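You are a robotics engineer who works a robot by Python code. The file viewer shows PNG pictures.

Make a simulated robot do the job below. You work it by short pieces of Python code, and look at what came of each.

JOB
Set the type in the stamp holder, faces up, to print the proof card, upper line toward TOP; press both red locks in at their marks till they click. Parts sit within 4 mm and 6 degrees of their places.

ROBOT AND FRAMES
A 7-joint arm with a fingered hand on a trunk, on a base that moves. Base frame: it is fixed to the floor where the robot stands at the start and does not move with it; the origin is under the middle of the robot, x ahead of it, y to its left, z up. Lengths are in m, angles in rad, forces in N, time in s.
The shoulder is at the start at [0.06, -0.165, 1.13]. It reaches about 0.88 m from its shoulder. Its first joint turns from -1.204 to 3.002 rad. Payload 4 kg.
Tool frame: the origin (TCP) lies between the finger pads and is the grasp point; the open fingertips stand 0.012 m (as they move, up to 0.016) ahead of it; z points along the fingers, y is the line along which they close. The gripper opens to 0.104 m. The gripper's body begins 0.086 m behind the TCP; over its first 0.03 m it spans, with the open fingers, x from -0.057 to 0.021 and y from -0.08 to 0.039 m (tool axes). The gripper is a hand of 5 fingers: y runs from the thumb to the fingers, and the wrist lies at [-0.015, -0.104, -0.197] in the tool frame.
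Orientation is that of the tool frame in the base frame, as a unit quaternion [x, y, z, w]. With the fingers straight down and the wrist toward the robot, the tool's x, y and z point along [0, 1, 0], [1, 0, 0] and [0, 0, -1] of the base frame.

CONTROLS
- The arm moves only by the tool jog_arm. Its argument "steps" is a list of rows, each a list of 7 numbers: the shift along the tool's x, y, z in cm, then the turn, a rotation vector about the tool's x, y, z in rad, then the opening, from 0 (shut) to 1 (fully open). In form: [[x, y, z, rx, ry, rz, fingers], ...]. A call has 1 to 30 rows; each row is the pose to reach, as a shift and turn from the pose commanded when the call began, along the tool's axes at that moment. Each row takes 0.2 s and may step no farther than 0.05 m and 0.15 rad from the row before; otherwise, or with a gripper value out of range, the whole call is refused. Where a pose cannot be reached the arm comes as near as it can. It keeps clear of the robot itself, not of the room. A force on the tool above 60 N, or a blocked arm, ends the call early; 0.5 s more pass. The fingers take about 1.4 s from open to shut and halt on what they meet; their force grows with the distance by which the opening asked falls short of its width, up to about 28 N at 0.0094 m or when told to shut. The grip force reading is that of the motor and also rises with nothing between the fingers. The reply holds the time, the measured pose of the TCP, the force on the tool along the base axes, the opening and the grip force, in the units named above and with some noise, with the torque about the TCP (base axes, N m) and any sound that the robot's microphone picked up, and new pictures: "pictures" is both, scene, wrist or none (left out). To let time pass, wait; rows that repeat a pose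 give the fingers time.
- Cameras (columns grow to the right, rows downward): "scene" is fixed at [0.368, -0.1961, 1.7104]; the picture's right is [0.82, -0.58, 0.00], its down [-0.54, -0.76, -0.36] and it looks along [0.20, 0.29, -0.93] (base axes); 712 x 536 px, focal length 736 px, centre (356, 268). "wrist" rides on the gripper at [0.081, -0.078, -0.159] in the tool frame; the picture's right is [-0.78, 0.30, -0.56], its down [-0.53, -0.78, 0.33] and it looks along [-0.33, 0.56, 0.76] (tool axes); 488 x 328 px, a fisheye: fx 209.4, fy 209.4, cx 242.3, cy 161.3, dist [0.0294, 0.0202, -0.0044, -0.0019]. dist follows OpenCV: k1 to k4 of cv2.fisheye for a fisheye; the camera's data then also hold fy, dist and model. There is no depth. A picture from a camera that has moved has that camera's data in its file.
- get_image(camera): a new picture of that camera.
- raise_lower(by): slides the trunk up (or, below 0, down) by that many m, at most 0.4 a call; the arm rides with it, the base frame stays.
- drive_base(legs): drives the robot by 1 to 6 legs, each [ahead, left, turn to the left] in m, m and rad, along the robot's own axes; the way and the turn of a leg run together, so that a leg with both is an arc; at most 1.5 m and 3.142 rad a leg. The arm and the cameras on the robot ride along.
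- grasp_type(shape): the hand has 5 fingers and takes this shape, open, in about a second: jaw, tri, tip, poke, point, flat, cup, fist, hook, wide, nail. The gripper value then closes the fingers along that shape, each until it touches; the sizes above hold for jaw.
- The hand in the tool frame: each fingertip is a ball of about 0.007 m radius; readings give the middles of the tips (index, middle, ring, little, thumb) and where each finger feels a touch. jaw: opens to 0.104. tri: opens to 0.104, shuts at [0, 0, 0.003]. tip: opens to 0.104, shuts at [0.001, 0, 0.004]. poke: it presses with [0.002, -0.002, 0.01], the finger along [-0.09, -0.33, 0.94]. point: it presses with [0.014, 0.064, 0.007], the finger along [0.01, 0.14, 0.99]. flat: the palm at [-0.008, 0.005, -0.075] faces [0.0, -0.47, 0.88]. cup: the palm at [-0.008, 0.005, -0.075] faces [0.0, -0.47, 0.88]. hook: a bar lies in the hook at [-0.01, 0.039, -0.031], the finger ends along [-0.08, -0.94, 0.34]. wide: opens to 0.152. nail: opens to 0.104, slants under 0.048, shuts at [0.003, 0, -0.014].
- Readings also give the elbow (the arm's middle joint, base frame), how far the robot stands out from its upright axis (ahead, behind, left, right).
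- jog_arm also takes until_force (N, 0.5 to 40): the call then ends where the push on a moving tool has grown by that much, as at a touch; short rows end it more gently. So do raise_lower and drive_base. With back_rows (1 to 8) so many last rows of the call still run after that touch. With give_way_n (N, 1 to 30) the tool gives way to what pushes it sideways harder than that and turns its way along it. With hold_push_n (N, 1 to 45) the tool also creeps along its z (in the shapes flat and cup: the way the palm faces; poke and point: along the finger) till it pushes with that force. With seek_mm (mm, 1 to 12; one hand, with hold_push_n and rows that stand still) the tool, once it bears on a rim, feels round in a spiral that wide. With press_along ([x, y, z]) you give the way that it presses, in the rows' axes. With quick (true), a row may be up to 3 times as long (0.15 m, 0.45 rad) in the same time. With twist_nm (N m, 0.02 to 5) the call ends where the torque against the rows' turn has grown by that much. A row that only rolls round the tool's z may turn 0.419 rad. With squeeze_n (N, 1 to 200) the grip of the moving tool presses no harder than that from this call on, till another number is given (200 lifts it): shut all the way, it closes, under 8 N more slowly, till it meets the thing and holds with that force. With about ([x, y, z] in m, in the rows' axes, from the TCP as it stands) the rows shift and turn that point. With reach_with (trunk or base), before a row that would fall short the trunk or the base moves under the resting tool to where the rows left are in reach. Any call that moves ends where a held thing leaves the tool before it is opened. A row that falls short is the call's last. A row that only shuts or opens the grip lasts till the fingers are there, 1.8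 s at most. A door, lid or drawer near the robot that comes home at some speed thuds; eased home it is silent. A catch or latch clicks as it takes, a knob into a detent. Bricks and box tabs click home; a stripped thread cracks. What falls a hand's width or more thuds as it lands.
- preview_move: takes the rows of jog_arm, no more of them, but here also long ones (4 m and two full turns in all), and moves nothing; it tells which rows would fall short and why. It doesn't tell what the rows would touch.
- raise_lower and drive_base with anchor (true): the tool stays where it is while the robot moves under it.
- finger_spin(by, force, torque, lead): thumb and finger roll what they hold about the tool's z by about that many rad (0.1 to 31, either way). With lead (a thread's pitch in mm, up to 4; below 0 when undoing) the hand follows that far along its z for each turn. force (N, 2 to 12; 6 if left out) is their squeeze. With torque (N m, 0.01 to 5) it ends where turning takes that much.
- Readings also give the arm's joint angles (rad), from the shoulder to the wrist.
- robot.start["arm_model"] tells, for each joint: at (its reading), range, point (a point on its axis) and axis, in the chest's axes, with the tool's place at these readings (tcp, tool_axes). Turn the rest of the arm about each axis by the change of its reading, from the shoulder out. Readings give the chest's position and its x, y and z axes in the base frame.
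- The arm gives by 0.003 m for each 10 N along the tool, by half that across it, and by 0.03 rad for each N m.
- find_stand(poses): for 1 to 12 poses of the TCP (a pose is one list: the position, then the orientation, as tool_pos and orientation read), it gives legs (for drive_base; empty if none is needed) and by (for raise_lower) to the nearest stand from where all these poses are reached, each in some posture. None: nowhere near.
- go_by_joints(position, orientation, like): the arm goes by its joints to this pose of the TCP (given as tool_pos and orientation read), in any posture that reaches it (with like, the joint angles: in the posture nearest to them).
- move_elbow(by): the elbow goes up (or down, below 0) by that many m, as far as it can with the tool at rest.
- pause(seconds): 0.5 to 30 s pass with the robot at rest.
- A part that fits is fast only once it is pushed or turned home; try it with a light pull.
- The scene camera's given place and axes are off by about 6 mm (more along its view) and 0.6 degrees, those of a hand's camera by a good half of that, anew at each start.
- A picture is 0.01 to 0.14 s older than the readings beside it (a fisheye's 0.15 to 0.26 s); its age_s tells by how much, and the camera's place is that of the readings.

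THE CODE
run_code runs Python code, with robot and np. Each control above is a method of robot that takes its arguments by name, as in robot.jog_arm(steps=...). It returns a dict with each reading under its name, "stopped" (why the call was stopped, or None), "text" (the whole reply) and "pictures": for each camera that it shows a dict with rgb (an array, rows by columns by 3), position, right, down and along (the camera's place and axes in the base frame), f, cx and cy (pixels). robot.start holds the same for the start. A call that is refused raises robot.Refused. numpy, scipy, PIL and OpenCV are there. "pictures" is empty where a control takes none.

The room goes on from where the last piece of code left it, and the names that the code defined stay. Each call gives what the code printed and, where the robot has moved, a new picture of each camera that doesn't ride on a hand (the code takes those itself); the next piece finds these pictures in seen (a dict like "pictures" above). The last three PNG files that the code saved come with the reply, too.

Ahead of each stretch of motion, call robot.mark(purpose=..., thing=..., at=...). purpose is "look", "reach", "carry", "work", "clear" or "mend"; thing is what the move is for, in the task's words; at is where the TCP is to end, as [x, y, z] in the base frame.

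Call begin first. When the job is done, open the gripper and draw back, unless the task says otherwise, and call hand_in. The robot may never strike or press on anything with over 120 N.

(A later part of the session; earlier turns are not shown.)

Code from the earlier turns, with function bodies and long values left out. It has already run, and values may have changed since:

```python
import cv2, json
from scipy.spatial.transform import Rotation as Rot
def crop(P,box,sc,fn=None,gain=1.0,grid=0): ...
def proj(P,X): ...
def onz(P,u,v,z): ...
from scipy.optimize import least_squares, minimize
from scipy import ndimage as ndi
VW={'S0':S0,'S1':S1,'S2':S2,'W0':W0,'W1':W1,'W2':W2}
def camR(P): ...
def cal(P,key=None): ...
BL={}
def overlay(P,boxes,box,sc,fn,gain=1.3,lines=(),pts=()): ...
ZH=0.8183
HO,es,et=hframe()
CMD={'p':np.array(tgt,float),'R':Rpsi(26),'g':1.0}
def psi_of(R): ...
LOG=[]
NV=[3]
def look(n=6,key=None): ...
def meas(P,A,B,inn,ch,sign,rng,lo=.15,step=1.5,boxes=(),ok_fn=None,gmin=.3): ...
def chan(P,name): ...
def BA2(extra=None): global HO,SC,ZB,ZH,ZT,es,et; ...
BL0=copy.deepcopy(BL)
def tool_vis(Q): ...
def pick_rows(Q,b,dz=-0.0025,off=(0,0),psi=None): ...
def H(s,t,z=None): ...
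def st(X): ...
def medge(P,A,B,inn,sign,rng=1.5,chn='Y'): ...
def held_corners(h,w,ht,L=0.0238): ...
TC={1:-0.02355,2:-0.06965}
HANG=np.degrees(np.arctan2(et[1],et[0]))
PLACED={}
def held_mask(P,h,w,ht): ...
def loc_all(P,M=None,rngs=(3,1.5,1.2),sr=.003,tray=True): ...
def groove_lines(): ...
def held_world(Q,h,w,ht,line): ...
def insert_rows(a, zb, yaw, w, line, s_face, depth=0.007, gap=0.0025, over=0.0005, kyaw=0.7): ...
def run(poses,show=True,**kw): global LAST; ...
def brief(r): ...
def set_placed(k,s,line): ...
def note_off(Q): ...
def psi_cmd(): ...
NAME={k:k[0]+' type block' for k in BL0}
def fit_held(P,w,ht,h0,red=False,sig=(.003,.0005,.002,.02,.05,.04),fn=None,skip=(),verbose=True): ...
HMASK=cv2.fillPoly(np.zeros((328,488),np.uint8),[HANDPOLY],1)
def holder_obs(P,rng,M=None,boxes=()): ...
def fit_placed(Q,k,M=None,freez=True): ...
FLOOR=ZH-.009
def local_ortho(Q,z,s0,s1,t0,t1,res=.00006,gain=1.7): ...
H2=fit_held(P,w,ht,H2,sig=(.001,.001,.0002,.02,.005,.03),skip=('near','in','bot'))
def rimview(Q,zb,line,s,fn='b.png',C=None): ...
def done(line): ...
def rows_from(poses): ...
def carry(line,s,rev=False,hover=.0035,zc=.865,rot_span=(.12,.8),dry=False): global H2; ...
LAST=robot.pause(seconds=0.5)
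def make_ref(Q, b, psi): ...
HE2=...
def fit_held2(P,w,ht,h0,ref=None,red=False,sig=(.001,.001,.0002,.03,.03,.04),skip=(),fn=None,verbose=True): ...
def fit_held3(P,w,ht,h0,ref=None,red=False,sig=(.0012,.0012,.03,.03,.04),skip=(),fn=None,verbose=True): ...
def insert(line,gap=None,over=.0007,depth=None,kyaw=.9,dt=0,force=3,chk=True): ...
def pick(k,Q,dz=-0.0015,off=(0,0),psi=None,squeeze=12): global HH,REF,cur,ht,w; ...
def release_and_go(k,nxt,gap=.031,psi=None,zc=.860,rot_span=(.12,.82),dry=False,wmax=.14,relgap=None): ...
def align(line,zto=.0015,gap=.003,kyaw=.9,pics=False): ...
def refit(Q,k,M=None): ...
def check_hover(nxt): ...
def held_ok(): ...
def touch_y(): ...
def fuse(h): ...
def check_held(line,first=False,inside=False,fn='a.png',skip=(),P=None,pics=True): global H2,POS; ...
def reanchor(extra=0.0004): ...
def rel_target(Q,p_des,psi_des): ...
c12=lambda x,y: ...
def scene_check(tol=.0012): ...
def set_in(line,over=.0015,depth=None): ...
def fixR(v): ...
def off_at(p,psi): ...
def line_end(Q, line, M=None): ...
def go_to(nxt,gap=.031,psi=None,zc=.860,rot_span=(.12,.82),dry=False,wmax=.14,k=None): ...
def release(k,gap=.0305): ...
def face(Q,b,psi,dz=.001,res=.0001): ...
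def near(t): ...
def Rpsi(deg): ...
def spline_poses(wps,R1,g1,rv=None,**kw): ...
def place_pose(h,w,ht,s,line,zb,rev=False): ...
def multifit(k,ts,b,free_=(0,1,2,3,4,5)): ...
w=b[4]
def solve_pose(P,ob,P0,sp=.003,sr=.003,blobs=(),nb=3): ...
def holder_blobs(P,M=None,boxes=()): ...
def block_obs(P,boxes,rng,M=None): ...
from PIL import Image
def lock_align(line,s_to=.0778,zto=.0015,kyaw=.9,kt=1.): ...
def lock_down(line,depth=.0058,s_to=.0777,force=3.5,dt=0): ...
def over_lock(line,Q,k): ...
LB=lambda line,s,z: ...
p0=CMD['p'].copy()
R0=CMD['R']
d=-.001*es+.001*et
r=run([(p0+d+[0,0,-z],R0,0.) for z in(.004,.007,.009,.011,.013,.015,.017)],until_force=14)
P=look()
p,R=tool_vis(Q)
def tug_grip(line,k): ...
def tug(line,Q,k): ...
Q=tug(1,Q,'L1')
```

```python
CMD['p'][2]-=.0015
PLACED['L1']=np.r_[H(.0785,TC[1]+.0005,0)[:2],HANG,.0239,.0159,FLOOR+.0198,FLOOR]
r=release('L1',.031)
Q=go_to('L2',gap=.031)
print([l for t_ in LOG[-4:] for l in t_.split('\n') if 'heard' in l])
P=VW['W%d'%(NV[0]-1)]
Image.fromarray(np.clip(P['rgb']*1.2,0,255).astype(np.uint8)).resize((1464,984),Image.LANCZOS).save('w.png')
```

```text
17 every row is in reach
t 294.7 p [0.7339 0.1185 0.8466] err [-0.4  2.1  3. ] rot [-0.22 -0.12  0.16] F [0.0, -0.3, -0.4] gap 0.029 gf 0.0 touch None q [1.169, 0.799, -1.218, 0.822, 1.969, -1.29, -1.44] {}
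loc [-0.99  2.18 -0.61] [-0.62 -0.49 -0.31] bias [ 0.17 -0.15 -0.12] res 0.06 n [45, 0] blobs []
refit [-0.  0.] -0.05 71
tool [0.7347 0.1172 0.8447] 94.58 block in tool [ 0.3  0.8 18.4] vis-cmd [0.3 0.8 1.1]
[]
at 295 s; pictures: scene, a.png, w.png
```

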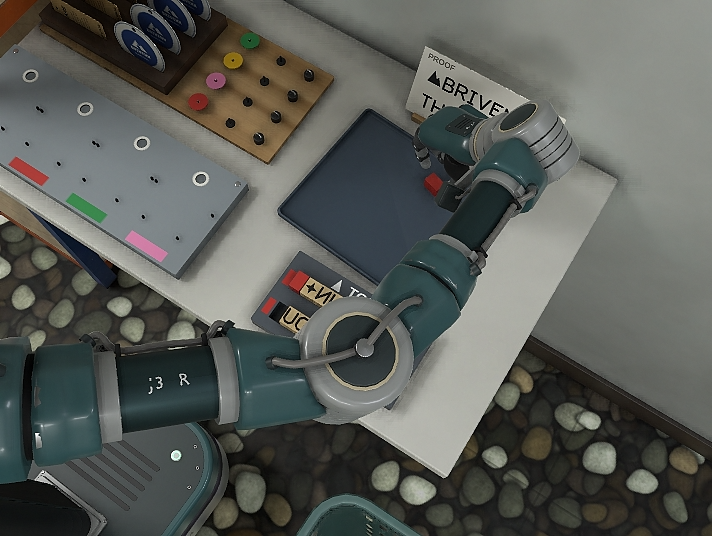

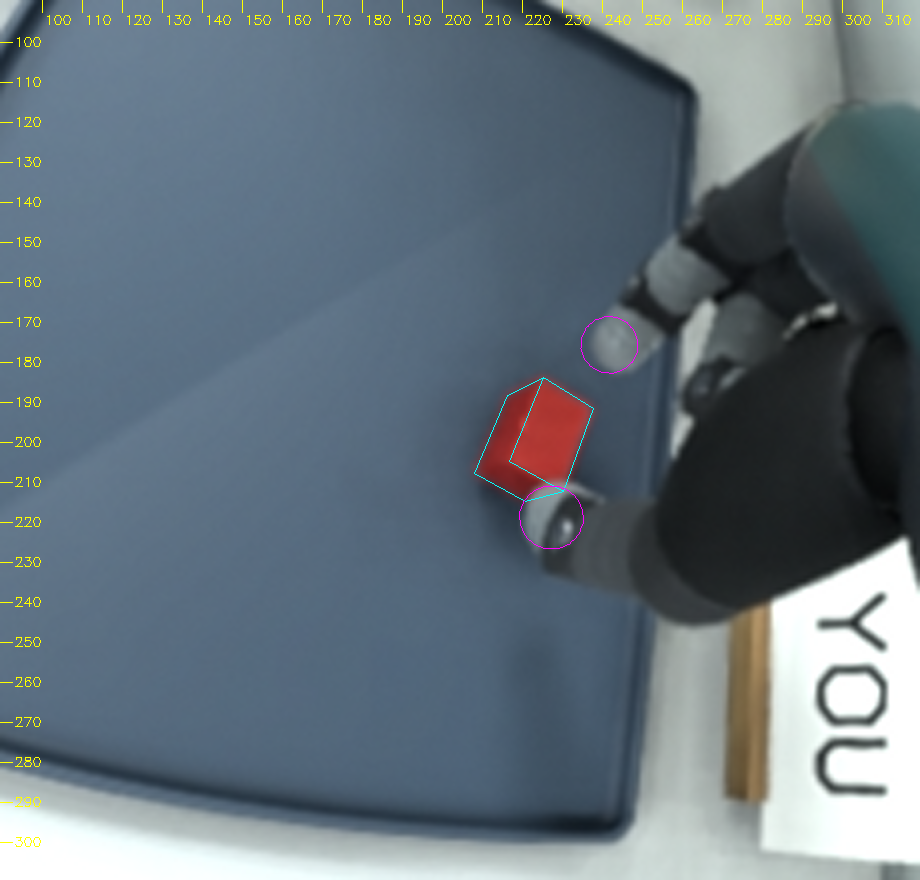

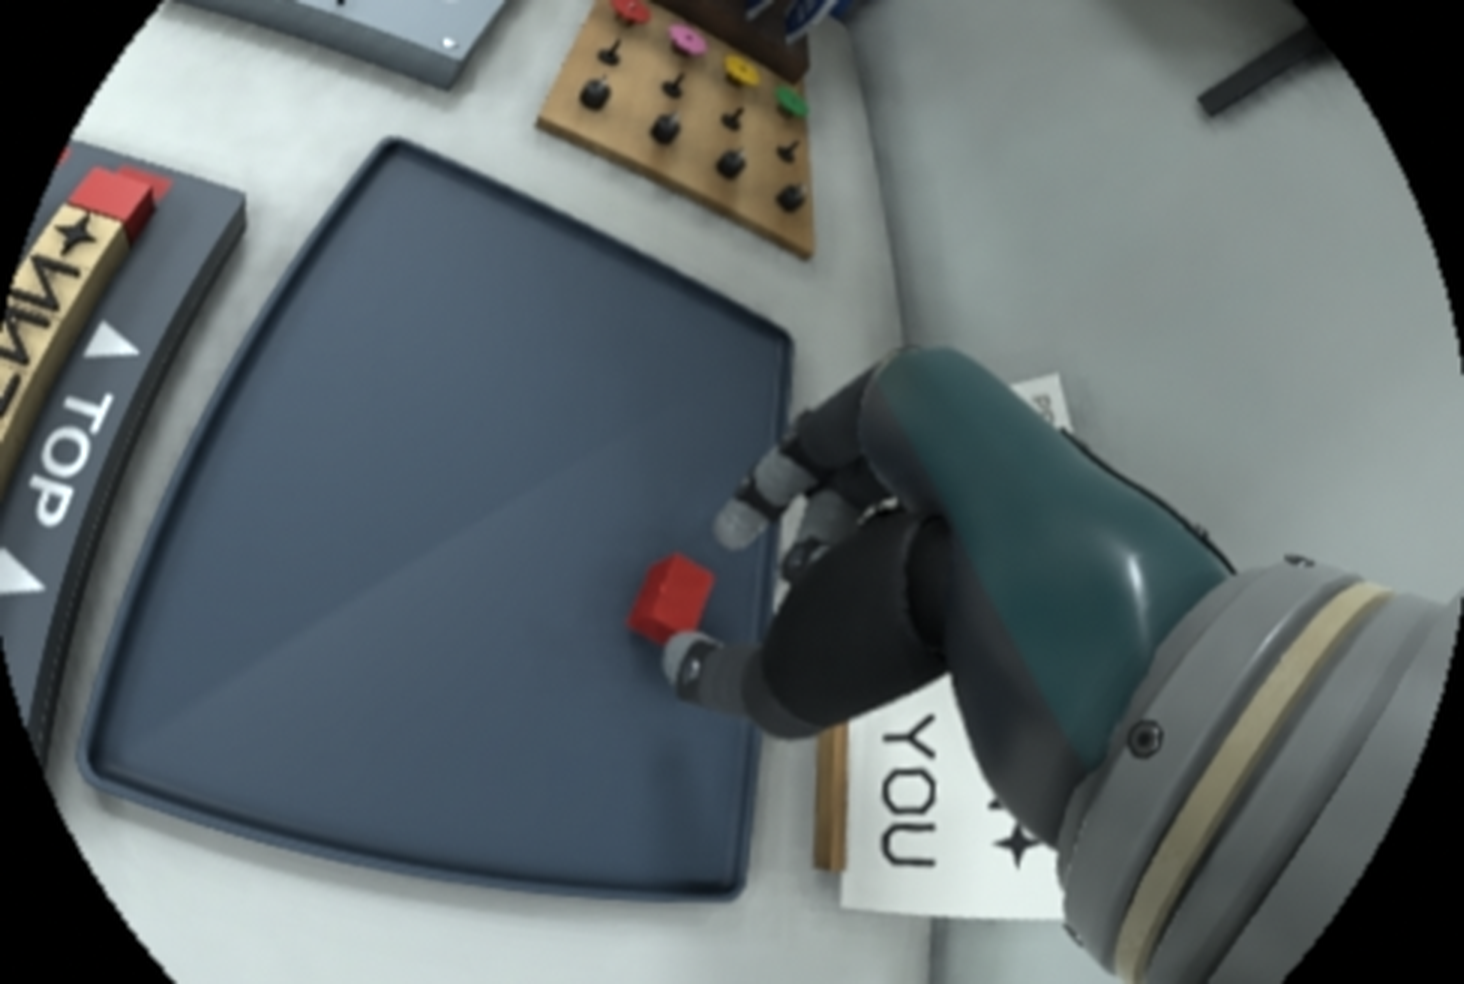

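```python
k='L2'; b=BL[k]; psi=b[2]; Rr=Rpsi(psi); dz=-.001
Ph=VW['W%d'%(NV[0]-1)]; dvis=tool_vis(Q)[0]-tool_vis(cal(Ph))[0]
des=np.array([b[0],b[1],b[5]+dz])+Rr[:,1]*(-.0003)
p1,R1=rel_target(Q,des,psi); p0=CMD['p']; g=CMD['g']; print('corr',((p1-p0)*1e3).round(1))
ps=[(np.r_[p0[:2]+(p1-p0)[:2]*a,p0[2]+(p1-p0)[2]*c],R1,g) for a,c in((1,.2),(1,.55),(1,.88),(1,1))]+[(p1,R1,0.0)]
robot.mark(purpose='reach',thing=NAME[k],at=des.round(4).tolist())
r=run(ps,squeeze_n=12)
cur=k; w=b[4]; ht=b[5]-b[6]; BL.pop(k); REF=None
P=look(10); p,R=tool_vis(cal(P)); p=p+dvis
h0=np.zeros(6); h0[:3]=R.T@(np.array([b[0],b[1],b[5]])-p); print('expected',(h0[:3]*1e3).round(2)); h0[1]=.0003
HH=fit_held3(P,w,ht,h0,None,red=True,sig=(.002,.0012,.02,.02,.04),fn='b.png'); print(held_ok(),touch_y())
```

```text
corr [ -0.4   0.4 -19.4]
t 297.0 p [0.7325 0.1182 0.826 ] err [-1.5  1.4  1.8] rot [-0.35  0.1   0.1 ] F [0.8, 0.5, 0.3] gap 0.0169 gf 11.9 touch [[0.0014, 0.0119, 0.0041], [0.0006, -0.0134, 0.0038]] q [1.136, 0.782, -1.208, 0.792, 1.967, -1.267, -1.464] {}
expected [-1.35  1.42 -1.4 ]
held top [ 0.39 -0.88 -1.4 ] rot [-1.96 -0.44 -3.16] bottom [ 0.26 -0.2  18.34] bias [ 0.218 -0.071  0.   ] photo None bot1:27/0.19 bot2:1/-0.01 vert1:14/0.38 nvert1:10/0.20 botn2:2/-0.53 topr1:22/0.19 topf2:19/-0.41
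True -0.0007499999999999998
at 297 s; pictures: scene, b.png
```

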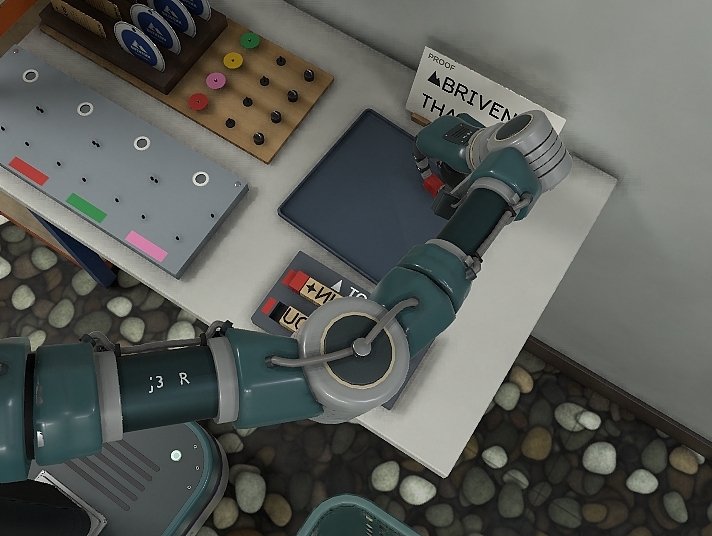

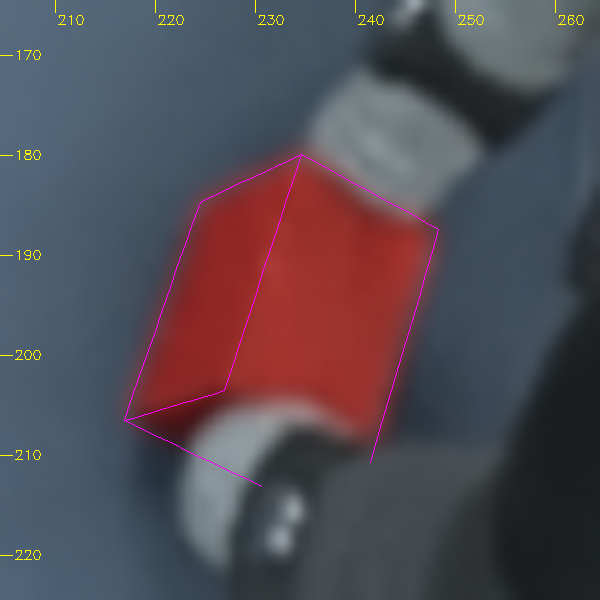

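```python
Pk=P; Pc=cal(Pk); Qh=Q
G1=ndi.gaussian_filter(Qh['rgb'].mean(2),.7); G2=ndi.gaussian_filter(Pc['rgb'].mean(2),.7)
# tray rim polyline in hover picture
poly=np.array([(131,47),(262,113),(262,135)]),np.array([(131,47),(95,93),(55,165),(28,256),(120,282),(245,298),(250,255)])
M=np.zeros(G1.shape,np.uint8)
for pl in poly: cv2.polylines(M,[pl.astype(np.int32)],False,1,11)
M[HMASK>0]=0
gy,gx=np.gradient(G1); vv,uu=np.nonzero((M>0)&(np.hypot(gx,gy)>4))
X=np.array([onz(Qh,u,v,.8115) for u,v in zip(uu,vv)]); I=G1[vv,uu]; print(len(X))
def mv(x):
    Qn=dict(Pc); Rr=Rot.from_rotvec(x[3:6]).as_matrix(); Qn['position']=Pc['position']+x[:3]
    for k_ in('right','down','along'): Qn[k_]=Rr@Pc[k_]
    return Qn
rh=Rot.from_matrix(camR(Qh)@camR(cal(Ph)).T).as_rotvec()
def f(x):
    uv=proj(mv(x),X); v=ndi.map_coordinates(G2,[uv[:,1],uv[:,0]],order=1)
    return np.r_[np.arcsinh((v*x[6]+x[7]-I)/5)*.3,(x[3:6]-rh)/.003]
s=least_squares(f,np.r_[Qh['position']-cal(Ph)['position'],rh,1,0],x_scale=[.001]*3+[.003]*3+[.1,5]); print(s.x.round(4),np.median(abs(s.fun))/.3*5)
p,R=tool_vis(mv(s.x)); print('expected',(R.T@(np.array([b[0],b[1],b[5]])-p)*1e3).round(2),'vis-cmd',((p-CMD['p'])*1e3).round(1))
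```

```text
5663
[ 0.0006 -0.0012  0.0007  0.0007 -0.0005 -0.0001  1.0041  1.9908] 1.2681040236848051
expected [-0.98  0.12  0.32] vis-cmd [-0.6  0.9  2.5]
at 297 s; pictures: none, as the robot has not moved
```

```python
h0=np.array([-.0006,.0001,.0003,0,0,0])
HH=fit_held3(Pk,w,ht,h0,None,red=True,sig=(.002,.0012,.02,.02,.04))
Q=carry(2,.0803,hover=.003)
```

```text
held top [-0.4  -0.01  0.3 ] rot [-1.98 -0.32 -3.29] bottom [-0.49  0.68 20.05] bias [ 0.297 -0.037  0.   ] photo None bot1:28/0.32 vert1:13/0.49 nvert1:10/0.22 botn2:2/-0.33 topr1:22/0.31 topf2:19/-0.33
17 every row is in reach
t 301.5 p [0.4566 0.0855 0.842 ] err [-2.2  1.2  2.5] rot [-0.12  0.22  0.15] F [0.0, 0.2, 0.2] gap 0.0165 gf 11.9 touch [[0.0024, 0.0112, 0.0043], [0.0006, -0.0129, 0.0024]] q [0.752, 1.538, -1.419, 2.447, 0.326, -0.935, 1.36] {}
held top [-0.07  0.09  0.3 ] rot [-2.99 -0.97 -3.35] bottom [-0.38  1.13 20.03] bias [ 0.277 -0.008  0.   ] photo None bot2:28/-0.03 vert1:13/0.36 nvert1:9/0.17 botn1:1/-0.96 botn2:4/-0.10 topr1:5/0.32 topr2:17/0.08 topf2:12/-0.60
touch y -0.80 vis y 0.26 -> dy -0.14
loc [ 0.17 -0.12 -0.48] [-0.19 -0.44  1.65] bias [ 0.23 -0.15 -0.11] res 0.1 n [0, 0] blobs [[0.04, -0.06]]
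block bottom: s 79.98 (right face 72.09, left 87.86) t off -1.48  z over rim 4.73 yaw 2.30 | vis-cmd [-1.7  1.9  3.2]
tool s,t,z [ 80.23 -72.05] 24.48 cmd [ 77.79 -71.2 ] 21.26 face 69.2
at 302 s; pictures: scene, a.png
```

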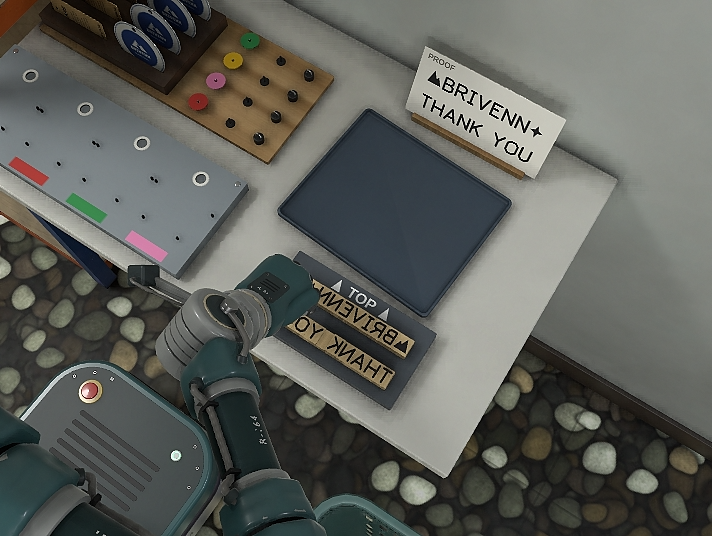

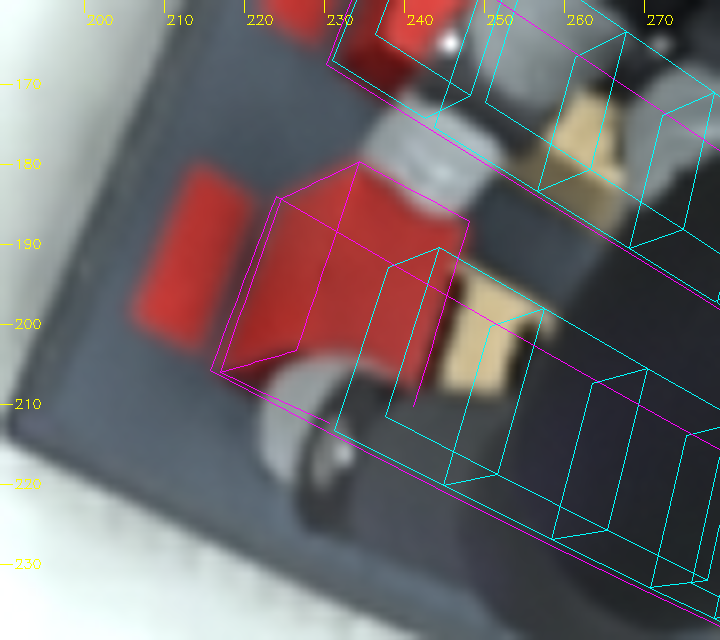

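```python
overlay(Q,[],(170,130,290,250),8,'a.png',1.6,lines=groove_lines())
```

```text
at 302 s; pictures: a.png
```

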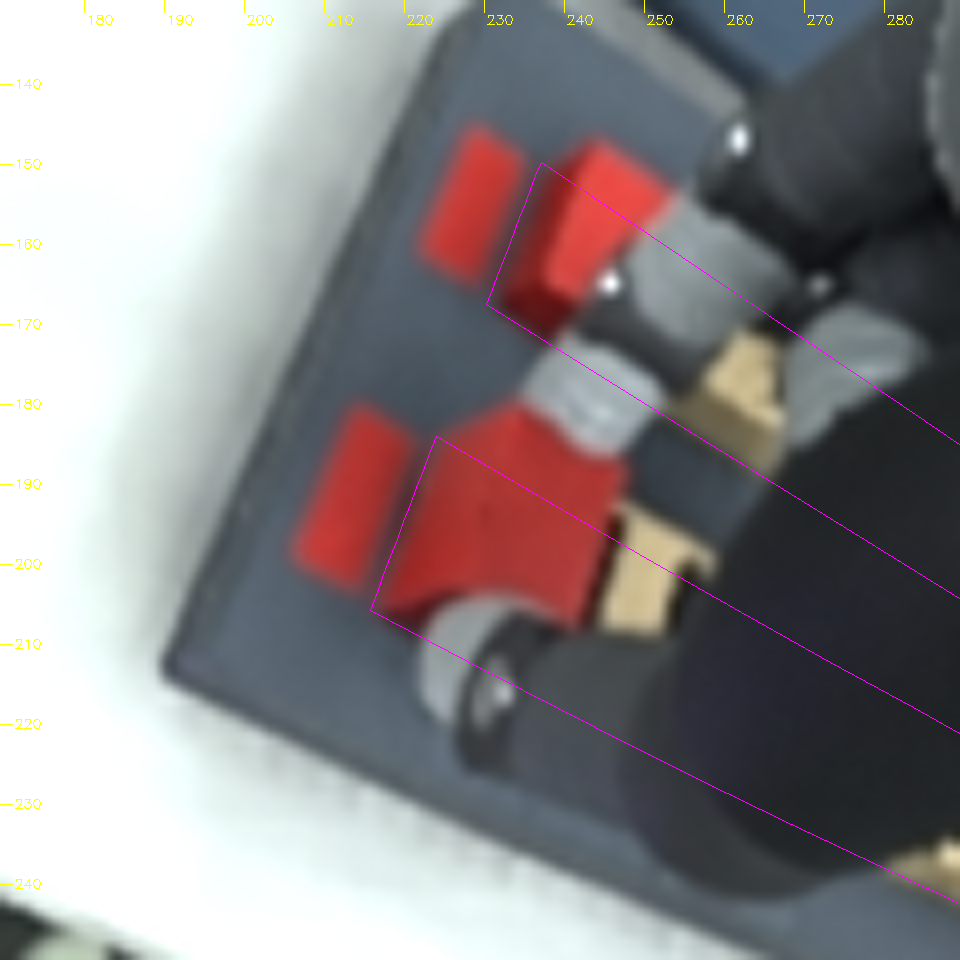

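```python
ks=[k_ for k_,v in VW.items() if v.get('read',{}).get('time')==260.6]; print(ks)
sv=dict(PLACED); PLACED.pop('L1'); PLACED.pop('U')
BL.update({k_:BL0[k_] for k_ in()}) 
BL['L1']=np.array([0.6169,0.1759,107.385,0.0239,0.0158,0.8263,0.8065]); BL['L2']=np.array([0.7343,0.1179,94.1931,0.0239,0.0158,0.8263,0.8065])
Pr=VW[ks[-1]]; Qr=loc_all(Pr,held_mask(Pr,np.array([0,0,-.002,0,0,0]),.0175,.021))
BL.clear(); PLACED.clear(); PLACED.update(sv)
def mark_edges(Qx,rng=1.6,geo=None):
    ch=chan(Qx,'R'); out=[]
    for ln in(1,2):
        s0,s1,t0,t1=geo[ln]; c=H((s0+s1)/2,(t0+t1)/2)
        for i,(A,B) in enumerate(((H(s0,t0),H(s0,t1)),(H(s1,t0),H(s1,t1)),(H(s0,t0),H(s1,t0)),(H(s0,t1),H(s1,t1)))):
            X,pt,nn=meas(Qx,A,B,c,ch,1,rng,lo=.2,step=.8,gmin=4)
            if len(X): out.append((ln,i,X,pt,nn))
    return out
geo={ln:[.0895,.1005,TC[ln]-.012,TC[ln]+.012] for ln in(1,2)}
for it in range(2):
    for ln,i,X,pt,nn in mark_edges(Qr,2,geo):
        geo[ln][i]=np.median([st(onz(Qr,*(u+n_*.2),ZH))[0 if i<2 else 1] for u,n_ in zip(pt,nn)])
print({ln:(np.array(geo[ln])*1e3-[0,0,TC[ln]*1e3,TC[ln]*1e3]).round(2) for ln in geo})
for ln,i,X,pt,nn in mark_edges(Qr,2,geo): print(ln,i,len(X),np.median(((proj(Qr,X)-pt)*nn).sum(1)).round(2))
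```

```text
['W89', 'W90']
loc [-1.64 -0.97  0.5 ] [-2.72 -0.68  1.84] bias [ 0.23 -0.24 -0.12] res 0.06 n [0, 20] blobs [[-0.02, 0.02], [0.03, -0.05], [0.08, -0.12]]
{1: array([ 90.14,  99.97, -11.05,  11.46]), 2: array([ 90.25,  99.94, -10.86,  11.37])}
1 0 22 0.2
1 1 22 0.2
1 2 12 0.2
1 3 11 0.2
2 0 27 0.2
2 1 28 0.2
2 2 13 0.2
2 3 12 0.2
at 302 s; pictures: none, as the robot has not moved
```

```python
def loc_all(P,M=None,rngs=(2.2,1.5,1.2),sr=.003,tray=True):
    P0=cal(P)
    for c in('R','Y'): chan(P0,c)
    Q=P0; bx=list(PLACED.values())
    for i,rng in enumerate(rngs):
        ob=holder_obs(Q,rng,M,bx); bl=holder_blobs(Q,M,bx)
        me=[e_ for e_ in mark_edges(Q,rng,geo) if not(i==0 and e_[1]==0)]
        ob+=[(X,pt,nn,0) for ln,j,X,pt,nn in me]
        Q,x,e,n_=solve_pose(Q,ob,P0,sr=sr,blobs=bl)
    print('loc',(x[:3]*1e3).round(2),(x[3:6]*1e3).round(2),'bias',x[6:].round(2),'res',round(e,2),'marks',[round(float(np.median(((proj(Q,X)-pt)*nn).sum(1))),2) for ln,j,X,pt,nn in me],'blobs',[(proj(Q,X)-u).round(2).tolist() for X,u in bl]); return Q
Pl=VW['W%d'%(NV[0]-1)]
Q=loc_all(Pl,held_mask(Pl,H2,w,ht)); C,a,zb,yaw=held_world(Q,H2,w,ht,2); POS=(a,zb,yaw)
overlay(Q,[np.r_[b[:6],ZH] for b in PLACED.values()],(190,140,280,230),9,'a.png',1.6,lines=groove_lines()+[(C[a],C[b]) for a,b,*_ in HE2])
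```

```text
loc [-0.35 -0.94  0.81] [-0.72 -1.84  1.53] bias [ 0.08 -0.15 -0.12] res 0.07 marks [-0.0, 0.0, 0.12, 0.19, -0.0, 0.01, 0.13, 0.18] blobs [[0.01, -0.17]]
block bottom: s 80.53 (right face 72.65, left 88.42) t off -0.45  z over rim 3.57 yaw 2.32 | vis-cmd [-0.9  2.8  2.1]
at 302 s; pictures: a.png
```

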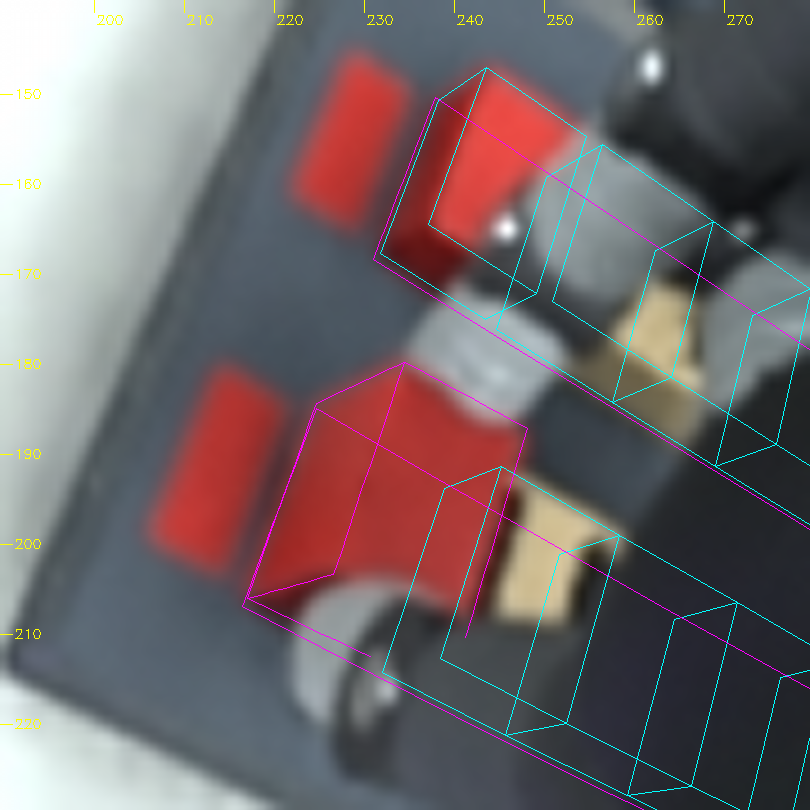

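```python
Q=lock_align(2,s_to=.0779,zto=.0014,kyaw=.8)
```

```text
t 302.2 p [0.4599 0.0825 0.8408] err [-0.3  0.4  3.5] rot [-0.03  0.16  0.51] F [-0.2, 0.2, 0.3] gap 0.0169 gf 12.5 touch [[0.0011, 0.0105, 0.0037], [0.0027, -0.0126, 0.0025]] q [0.749, 1.534, -1.419, 2.44, 0.319, -0.948, 1.384] {}
held top [ 0.11 -0.09  0.01] rot [-3.56 -0.64  1.7 ] bottom [-0.12  1.14 19.74] bias [0.189 0.109 0.   ] photo None bot1:26/0.19 bot2:3/0.39 vert1:13/0.16 nvert1:2/-0.11 botn1:2/-0.25 botn2:6/0.25 in1:2/-0.04 topr1:3/0.50 topr2:19/0.10 topf2:14/-0.45
loc [-0.95 -1.39  0.83] [-0.88  0.18  3.11] bias [ 0.12 -0.15 -0.09] res 0.08 marks [-0.09, -0.01, 0.2, 0.21, 0.2, 0.1, 0.2, 0.1] blobs [[-0.22, -0.07]]
block bottom: s 77.78 (right face 69.89, left 85.67) t off 0.56  z over rim 1.24 yaw -4.33 | vis-cmd [-0.5  2.8  1.9]
tool s,t,z [ 77.91 -70.16] 20.98 cmd [ 75.16 -70.75] 19.09 face 69.2
at 302 s; pictures: scene, a.png
```

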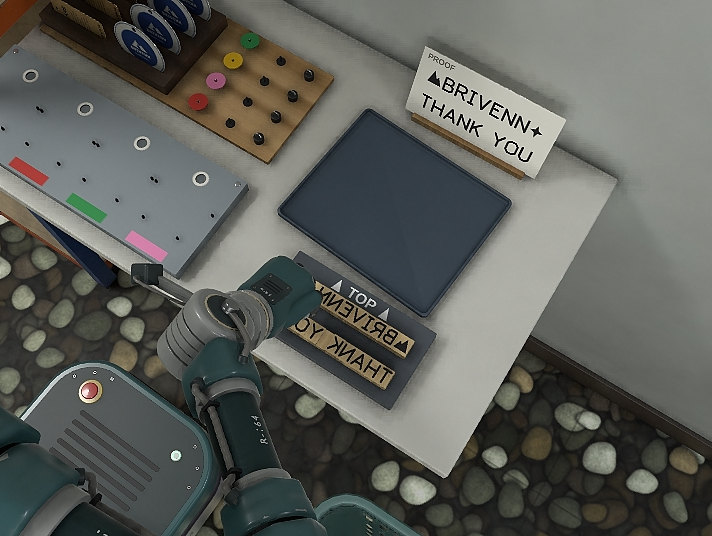

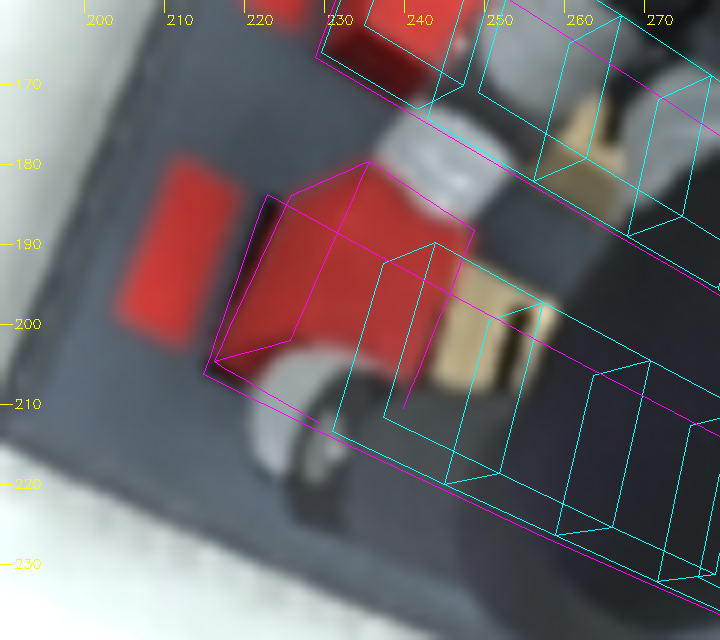

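```python
print(LAST['fingertips'])
Q=check_held(2)
for kk in range(NV[0]-3,NV[0]): print(VW['W%d'%kk]['read']['fingertips'][0],VW['W%d'%kk]['read']['fingertips'][4])
Image.fromarray(np.hstack([crop(VW['W%d'%kk],(200,165,265,230),8,None,1.8,10) for kk in range(NV[0]-3,NV[0])])).save('b.png')
```

```text
[[-0.0002, 0.0151, 0.0044], [-0.0095, -0.0035, -0.0581], [-0.0261, -0.0038, -0.0663], [-0.0363, -0.0062, -0.0701], [0.0033, -0.0177, 0.0028]]
held top [ 0.25 -0.12  0.01] rot [-3.45 -1.01  2.3 ] bottom [-0.12  1.06 19.74] bias [0.188 0.135 0.   ] photo None bot1:26/0.10 bot2:3/0.30 vert1:13/0.21 nvert1:3/-0.18 botn1:1/-0.22 botn2:6/0.33 in1:3/0.08 topr1:3/0.52 topr2:19/0.12 topf2:14/-0.42
loc [-0.98 -1.43  0.86] [-1.12  0.29  3.41] bias [ 0.1  -0.15 -0.08] res 0.09 marks [-0.1, 0.0, 0.1, 0.19, 0.19, 0.11, 0.2, 0.1] blobs [[-0.29, -0.06]]
block bottom: s 77.79 (right face 69.90, left 85.68) t off 0.49  z over rim 1.21 yaw -4.94 | vis-cmd [-0.5  2.8  1.9]
tool s,t,z [ 77.92 -70.15] 20.95 cmd [ 75.16 -70.75] 19.09 face 69.2
[0.0015, 0.015, 0.0038] [0.0009, -0.0175, 0.0033]
[-0.0002, 0.0151, 0.0044] [0.0033, -0.0177, 0.0028]
[-0.0002, 0.0151, 0.0044] [0.0033, -0.0177, 0.0028]
at 302 s; pictures: a.png, b.png
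```

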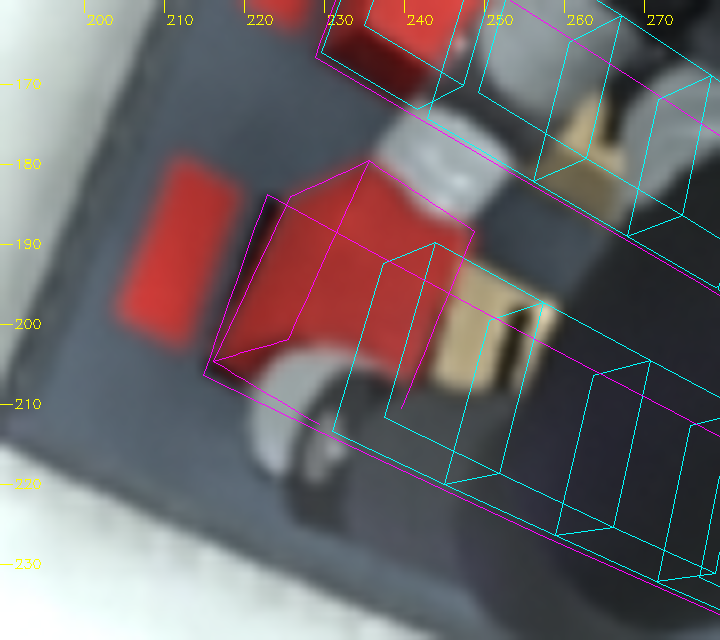

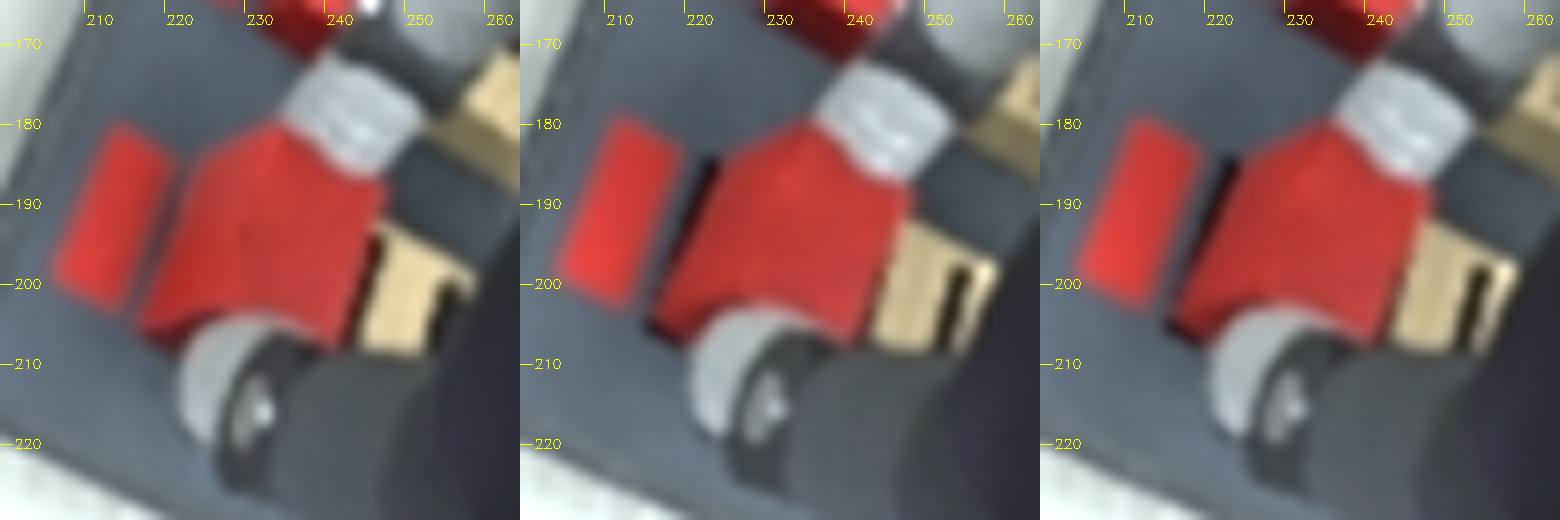

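```python
POS=(POS[0],POS[1],-4.6)
Q=lock_align(2,s_to=.0779,zto=.0012,kyaw=.9,kt=.8)
```

```text
t 303.2 p [0.4595 0.0827 0.8409] err [-0.3  0.7  3.6] rot [-0.19  0.13  0.34] F [0.1, 0.15, 0.05] gap 0.0167 gf 11.3 touch [[0.0002, 0.0108, 0.0049], [0.002, -0.0132, 0.0027]] q [0.747, 1.552, -1.417, 2.429, 0.339, -0.878, 1.309] {}
held top [ 0.35 -0.34  0.01] rot [-4.5  -1.97  2.33] bottom [-0.36  1.2  19.7 ] bias [0.264 0.119 0.   ] photo None bot1:27/0.29 bot2:2/0.55 vert1:12/0.30 nvert1:7/0.12 botn1:1/-0.80 botn2:6/0.00 in1:2/0.94 topr1:4/0.48 topr2:18/0.27 topf2:17/-0.33
loc [-0.46 -1.3   0.86] [-1.15 -0.42  1.89] bias [ 0.12 -0.15 -0.11] res 0.08 marks [-0.01, 0.0, 0.11, 0.18, 0.2, 0.09, 0.2, 0.19] blobs [[-0.06, -0.13]]
block bottom: s 77.65 (right face 69.76, left 85.54) t off 0.34  z over rim 1.30 yaw -0.75 | vis-cmd [-0.4  2.8  1.9]
tool s,t,z [ 78.01 -70.46] 21.01 cmd [ 75.27 -71.14] 19.08 face 69.2
at 303 s; pictures: scene, a.png
```

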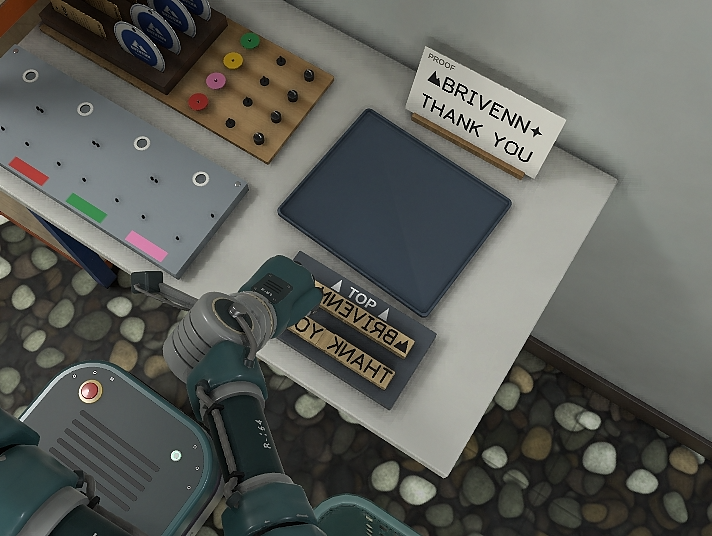

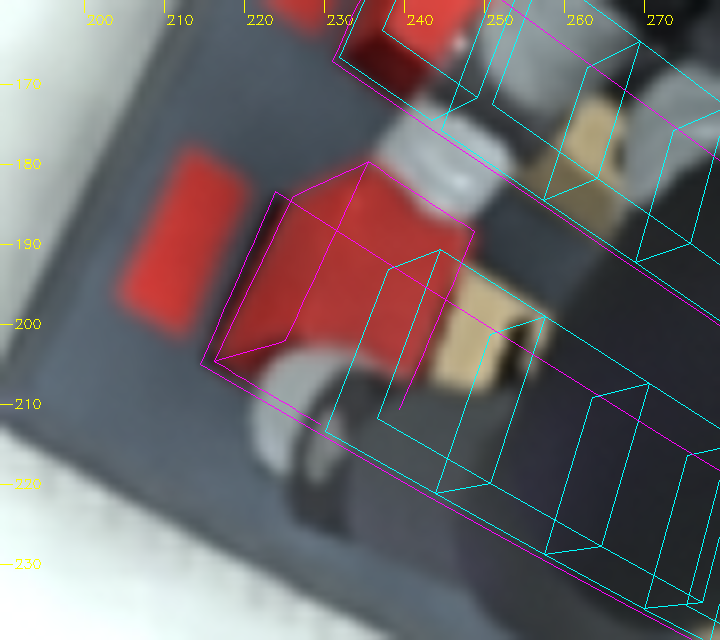

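```python
r,Q=lock_down(2,depth=.0072,s_to=.0778,dt=.0001)
```

```text
t 304.4 p [0.4595 0.0836 0.8326] err [0.  1.5 3.8] rot [-0.03  0.16  0.34] F [2.6, 1.9, 0.0] gap 0.0166 gf 12.3 touch [[0.0003, 0.0104, 0.004], [0.0013, -0.0134, 0.0035]] q [0.733, 1.538, -1.428, 2.412, 0.305, -0.867, 1.328] {}
held top [-0.76 -0.31  0.01] rot [-3.44 -2.04  1.45] bottom [-1.48  0.87 19.73] bias [0.3   0.046 0.   ] photo None vert1:12/0.33 vert2:3/0.36 nvert1:6/0.04 in1:20/0.19 topr1:17/0.52 topr2:3/-0.27 topf1:1/0.00 topf2:18/-0.35
loc [-0.4  -2.38 -0.59] [-2.31  0.14  2.08] bias [ 0.11 -0.15 -0.13] res 0.07 marks [0.0, 0.1, 0.1, 0.2, 0.11, 0.09, 0.19, 0.2] blobs [[-0.06, -0.21]]
block bottom: s 76.54 (right face 68.65, left 84.43) t off 1.14  z over rim -6.32 yaw 0.07 | vis-cmd [0.9 3.2 2.8]
tool s,t,z [ 78.01 -69.35] 13.41 cmd [ 75.42 -71.38] 10.57 face 69.2
at 304 s; pictures: scene, b.png
```

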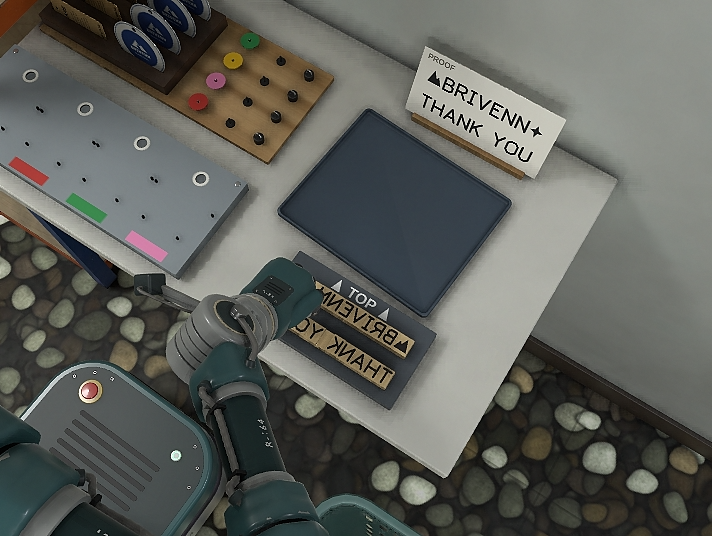

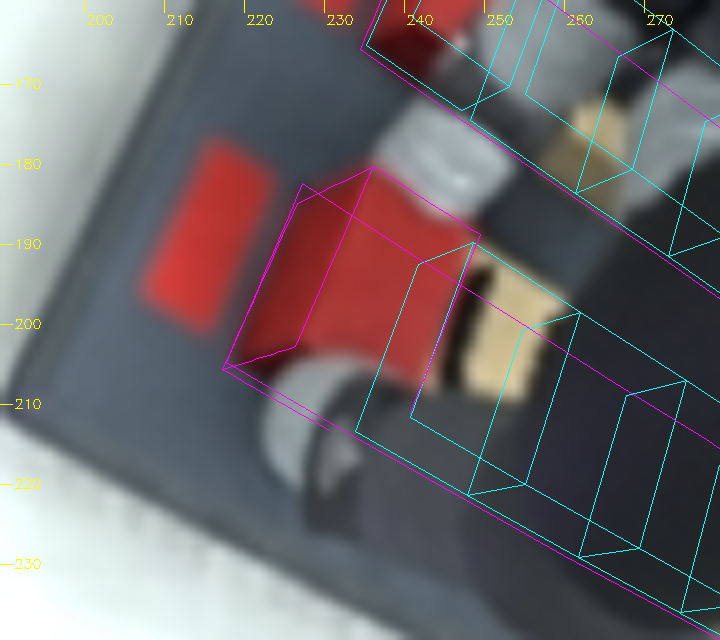

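```python
r,Q=over_lock(2,Q,'L2')
overlay(Q,[LB(2,.0779,FLOOR+.0198)],(190,150,280,230),10,'a.png',1.6,lines=groove_lines())
print(r['fingertips'])
```

```text
t 308.2 p [0.4582 0.0831 0.8466] err [-0.9  0.9  1.9] rot [-0.13  0.22  0.34] F [0.1, 0.5, 0.5] gap 0.0 gf 11.8 touch None q [0.75, 1.562, -1.401, 2.442, 0.361, -0.885, 1.297] {}
loc [-1.58 -2.52  1.38] [-4.21 -0.28  0.63] bias [ 0.11 -0.15 -0.11] res 0.09 marks [-0.01, 0.01, 0.19, 0.21, 0.1, 0.1, 0.29, 0.21] blobs [[-0.05, -0.15]]
tool s,t,z [ 78.41 -70.72] 27.26 vis-cmd [-0.1  2.9  0.8]
[[0.0012, 0.004, 0.0036], [-0.0087, -0.0032, -0.0471], [-0.0248, -0.0072, -0.0553], [-0.036, -0.0073, -0.0617], [0.0008, -0.0075, 0.0036]]
at 308 s; pictures: scene, a.png
```

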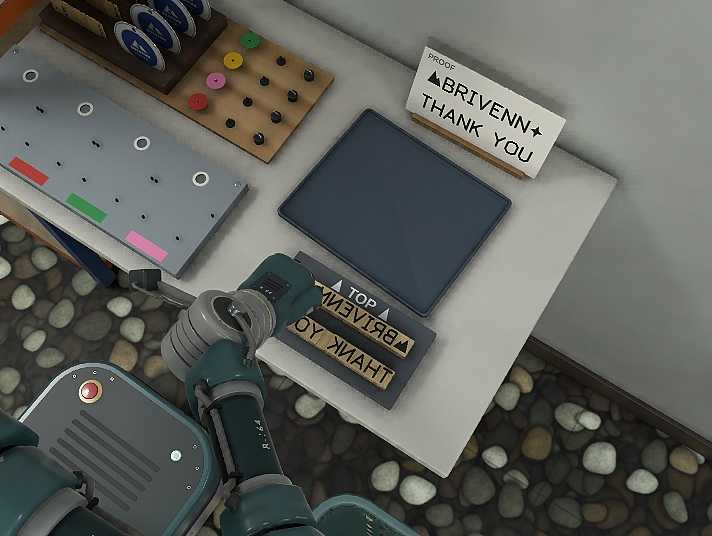

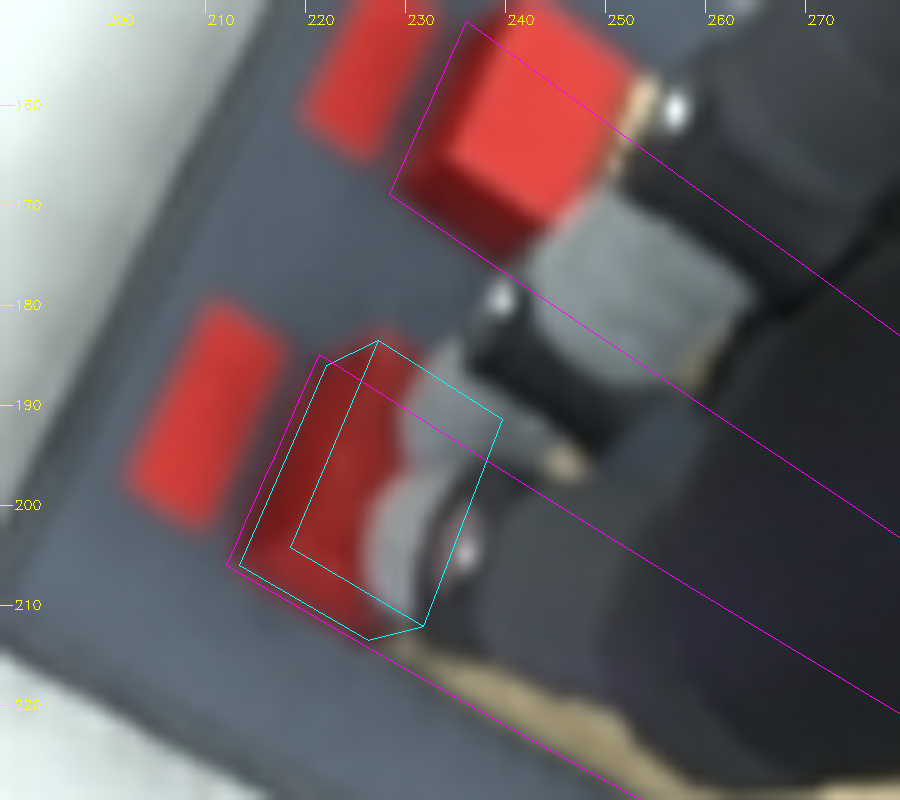

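```python
p0=CMD['p'].copy(); R0=CMD['R']; d=-.0007*es+.001*et
robot.mark(purpose='work',thing='red lock',at=H(.0781,TC[2],ZH+.021).round(4).tolist())
r=run([(p0+d+[0,0,-z],R0,0.) for z in(.004,.007,.009,.011,.013,.015,.017)],until_force=14)
print(r['text'])
```

```text
STOPPED stopped in row 6: the force on the tool changed by as much as was asked; the commanded pose now lies on the row's line, as far along as the tool got
t 309.9 p [0.4589 0.0838 0.842 ] err [-1.4  1.8  8.3] rot [ 0.1  -0.06  0.5 ] F [0.5, -0.7, 2.5] gap 0.0 gf 12.2 touch None q [0.74, 1.552, -1.405, 2.428, 0.337, -0.873, 1.309] {'heard': 'snap'}
time: 309.9
tool_pos: [0.4589, 0.0838, 0.842]
orientation: [0.547, 0.837, 0.001, 0.0]
wrist_force: [0.5, -0.7, 2.5]
ft_torque: [0.01, -0.01, -0.01]
finger_gap: 0.0
gripper_force: 12.2
shape: tip
fingertips: [[0.0041, 0.003, 0.0038], [-0.0092, -0.0021, -0.0584], [-0.0255, -0.0054, -0.0652], [-0.0368, -0.0061, -0.0703], [-0.0013, -0.005, 0.0032]]
joint angles: [0.74, 1.552, -1.405, 2.428, 0.337, -0.873, 1.309]
elbow: [0.2861, -0.248, 1.1745]
joints allow a turn about the tool's z of: [1.745, -0.524]
trunk travel left (down, up): [-0.687, 0.223]
robot x, y, heading: [0.0375, 0.197, 0.356]
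stands out: [0.401, 0.24, 0.24, 0.577]
chest position: [0.0375, 0.1936, 1.1918]
chest axes: [[0.9365, 0.3508, -0.0007], [-0.3508, 0.9364, 0.0035], [0.0019, -0.003, 1.0]]
heard: snap
stopped in row 6: the force on the tool changed by as much as was asked; the commanded pose now lies on the row's line, as far along as the tool got
at 310 s; pictures: scene
```

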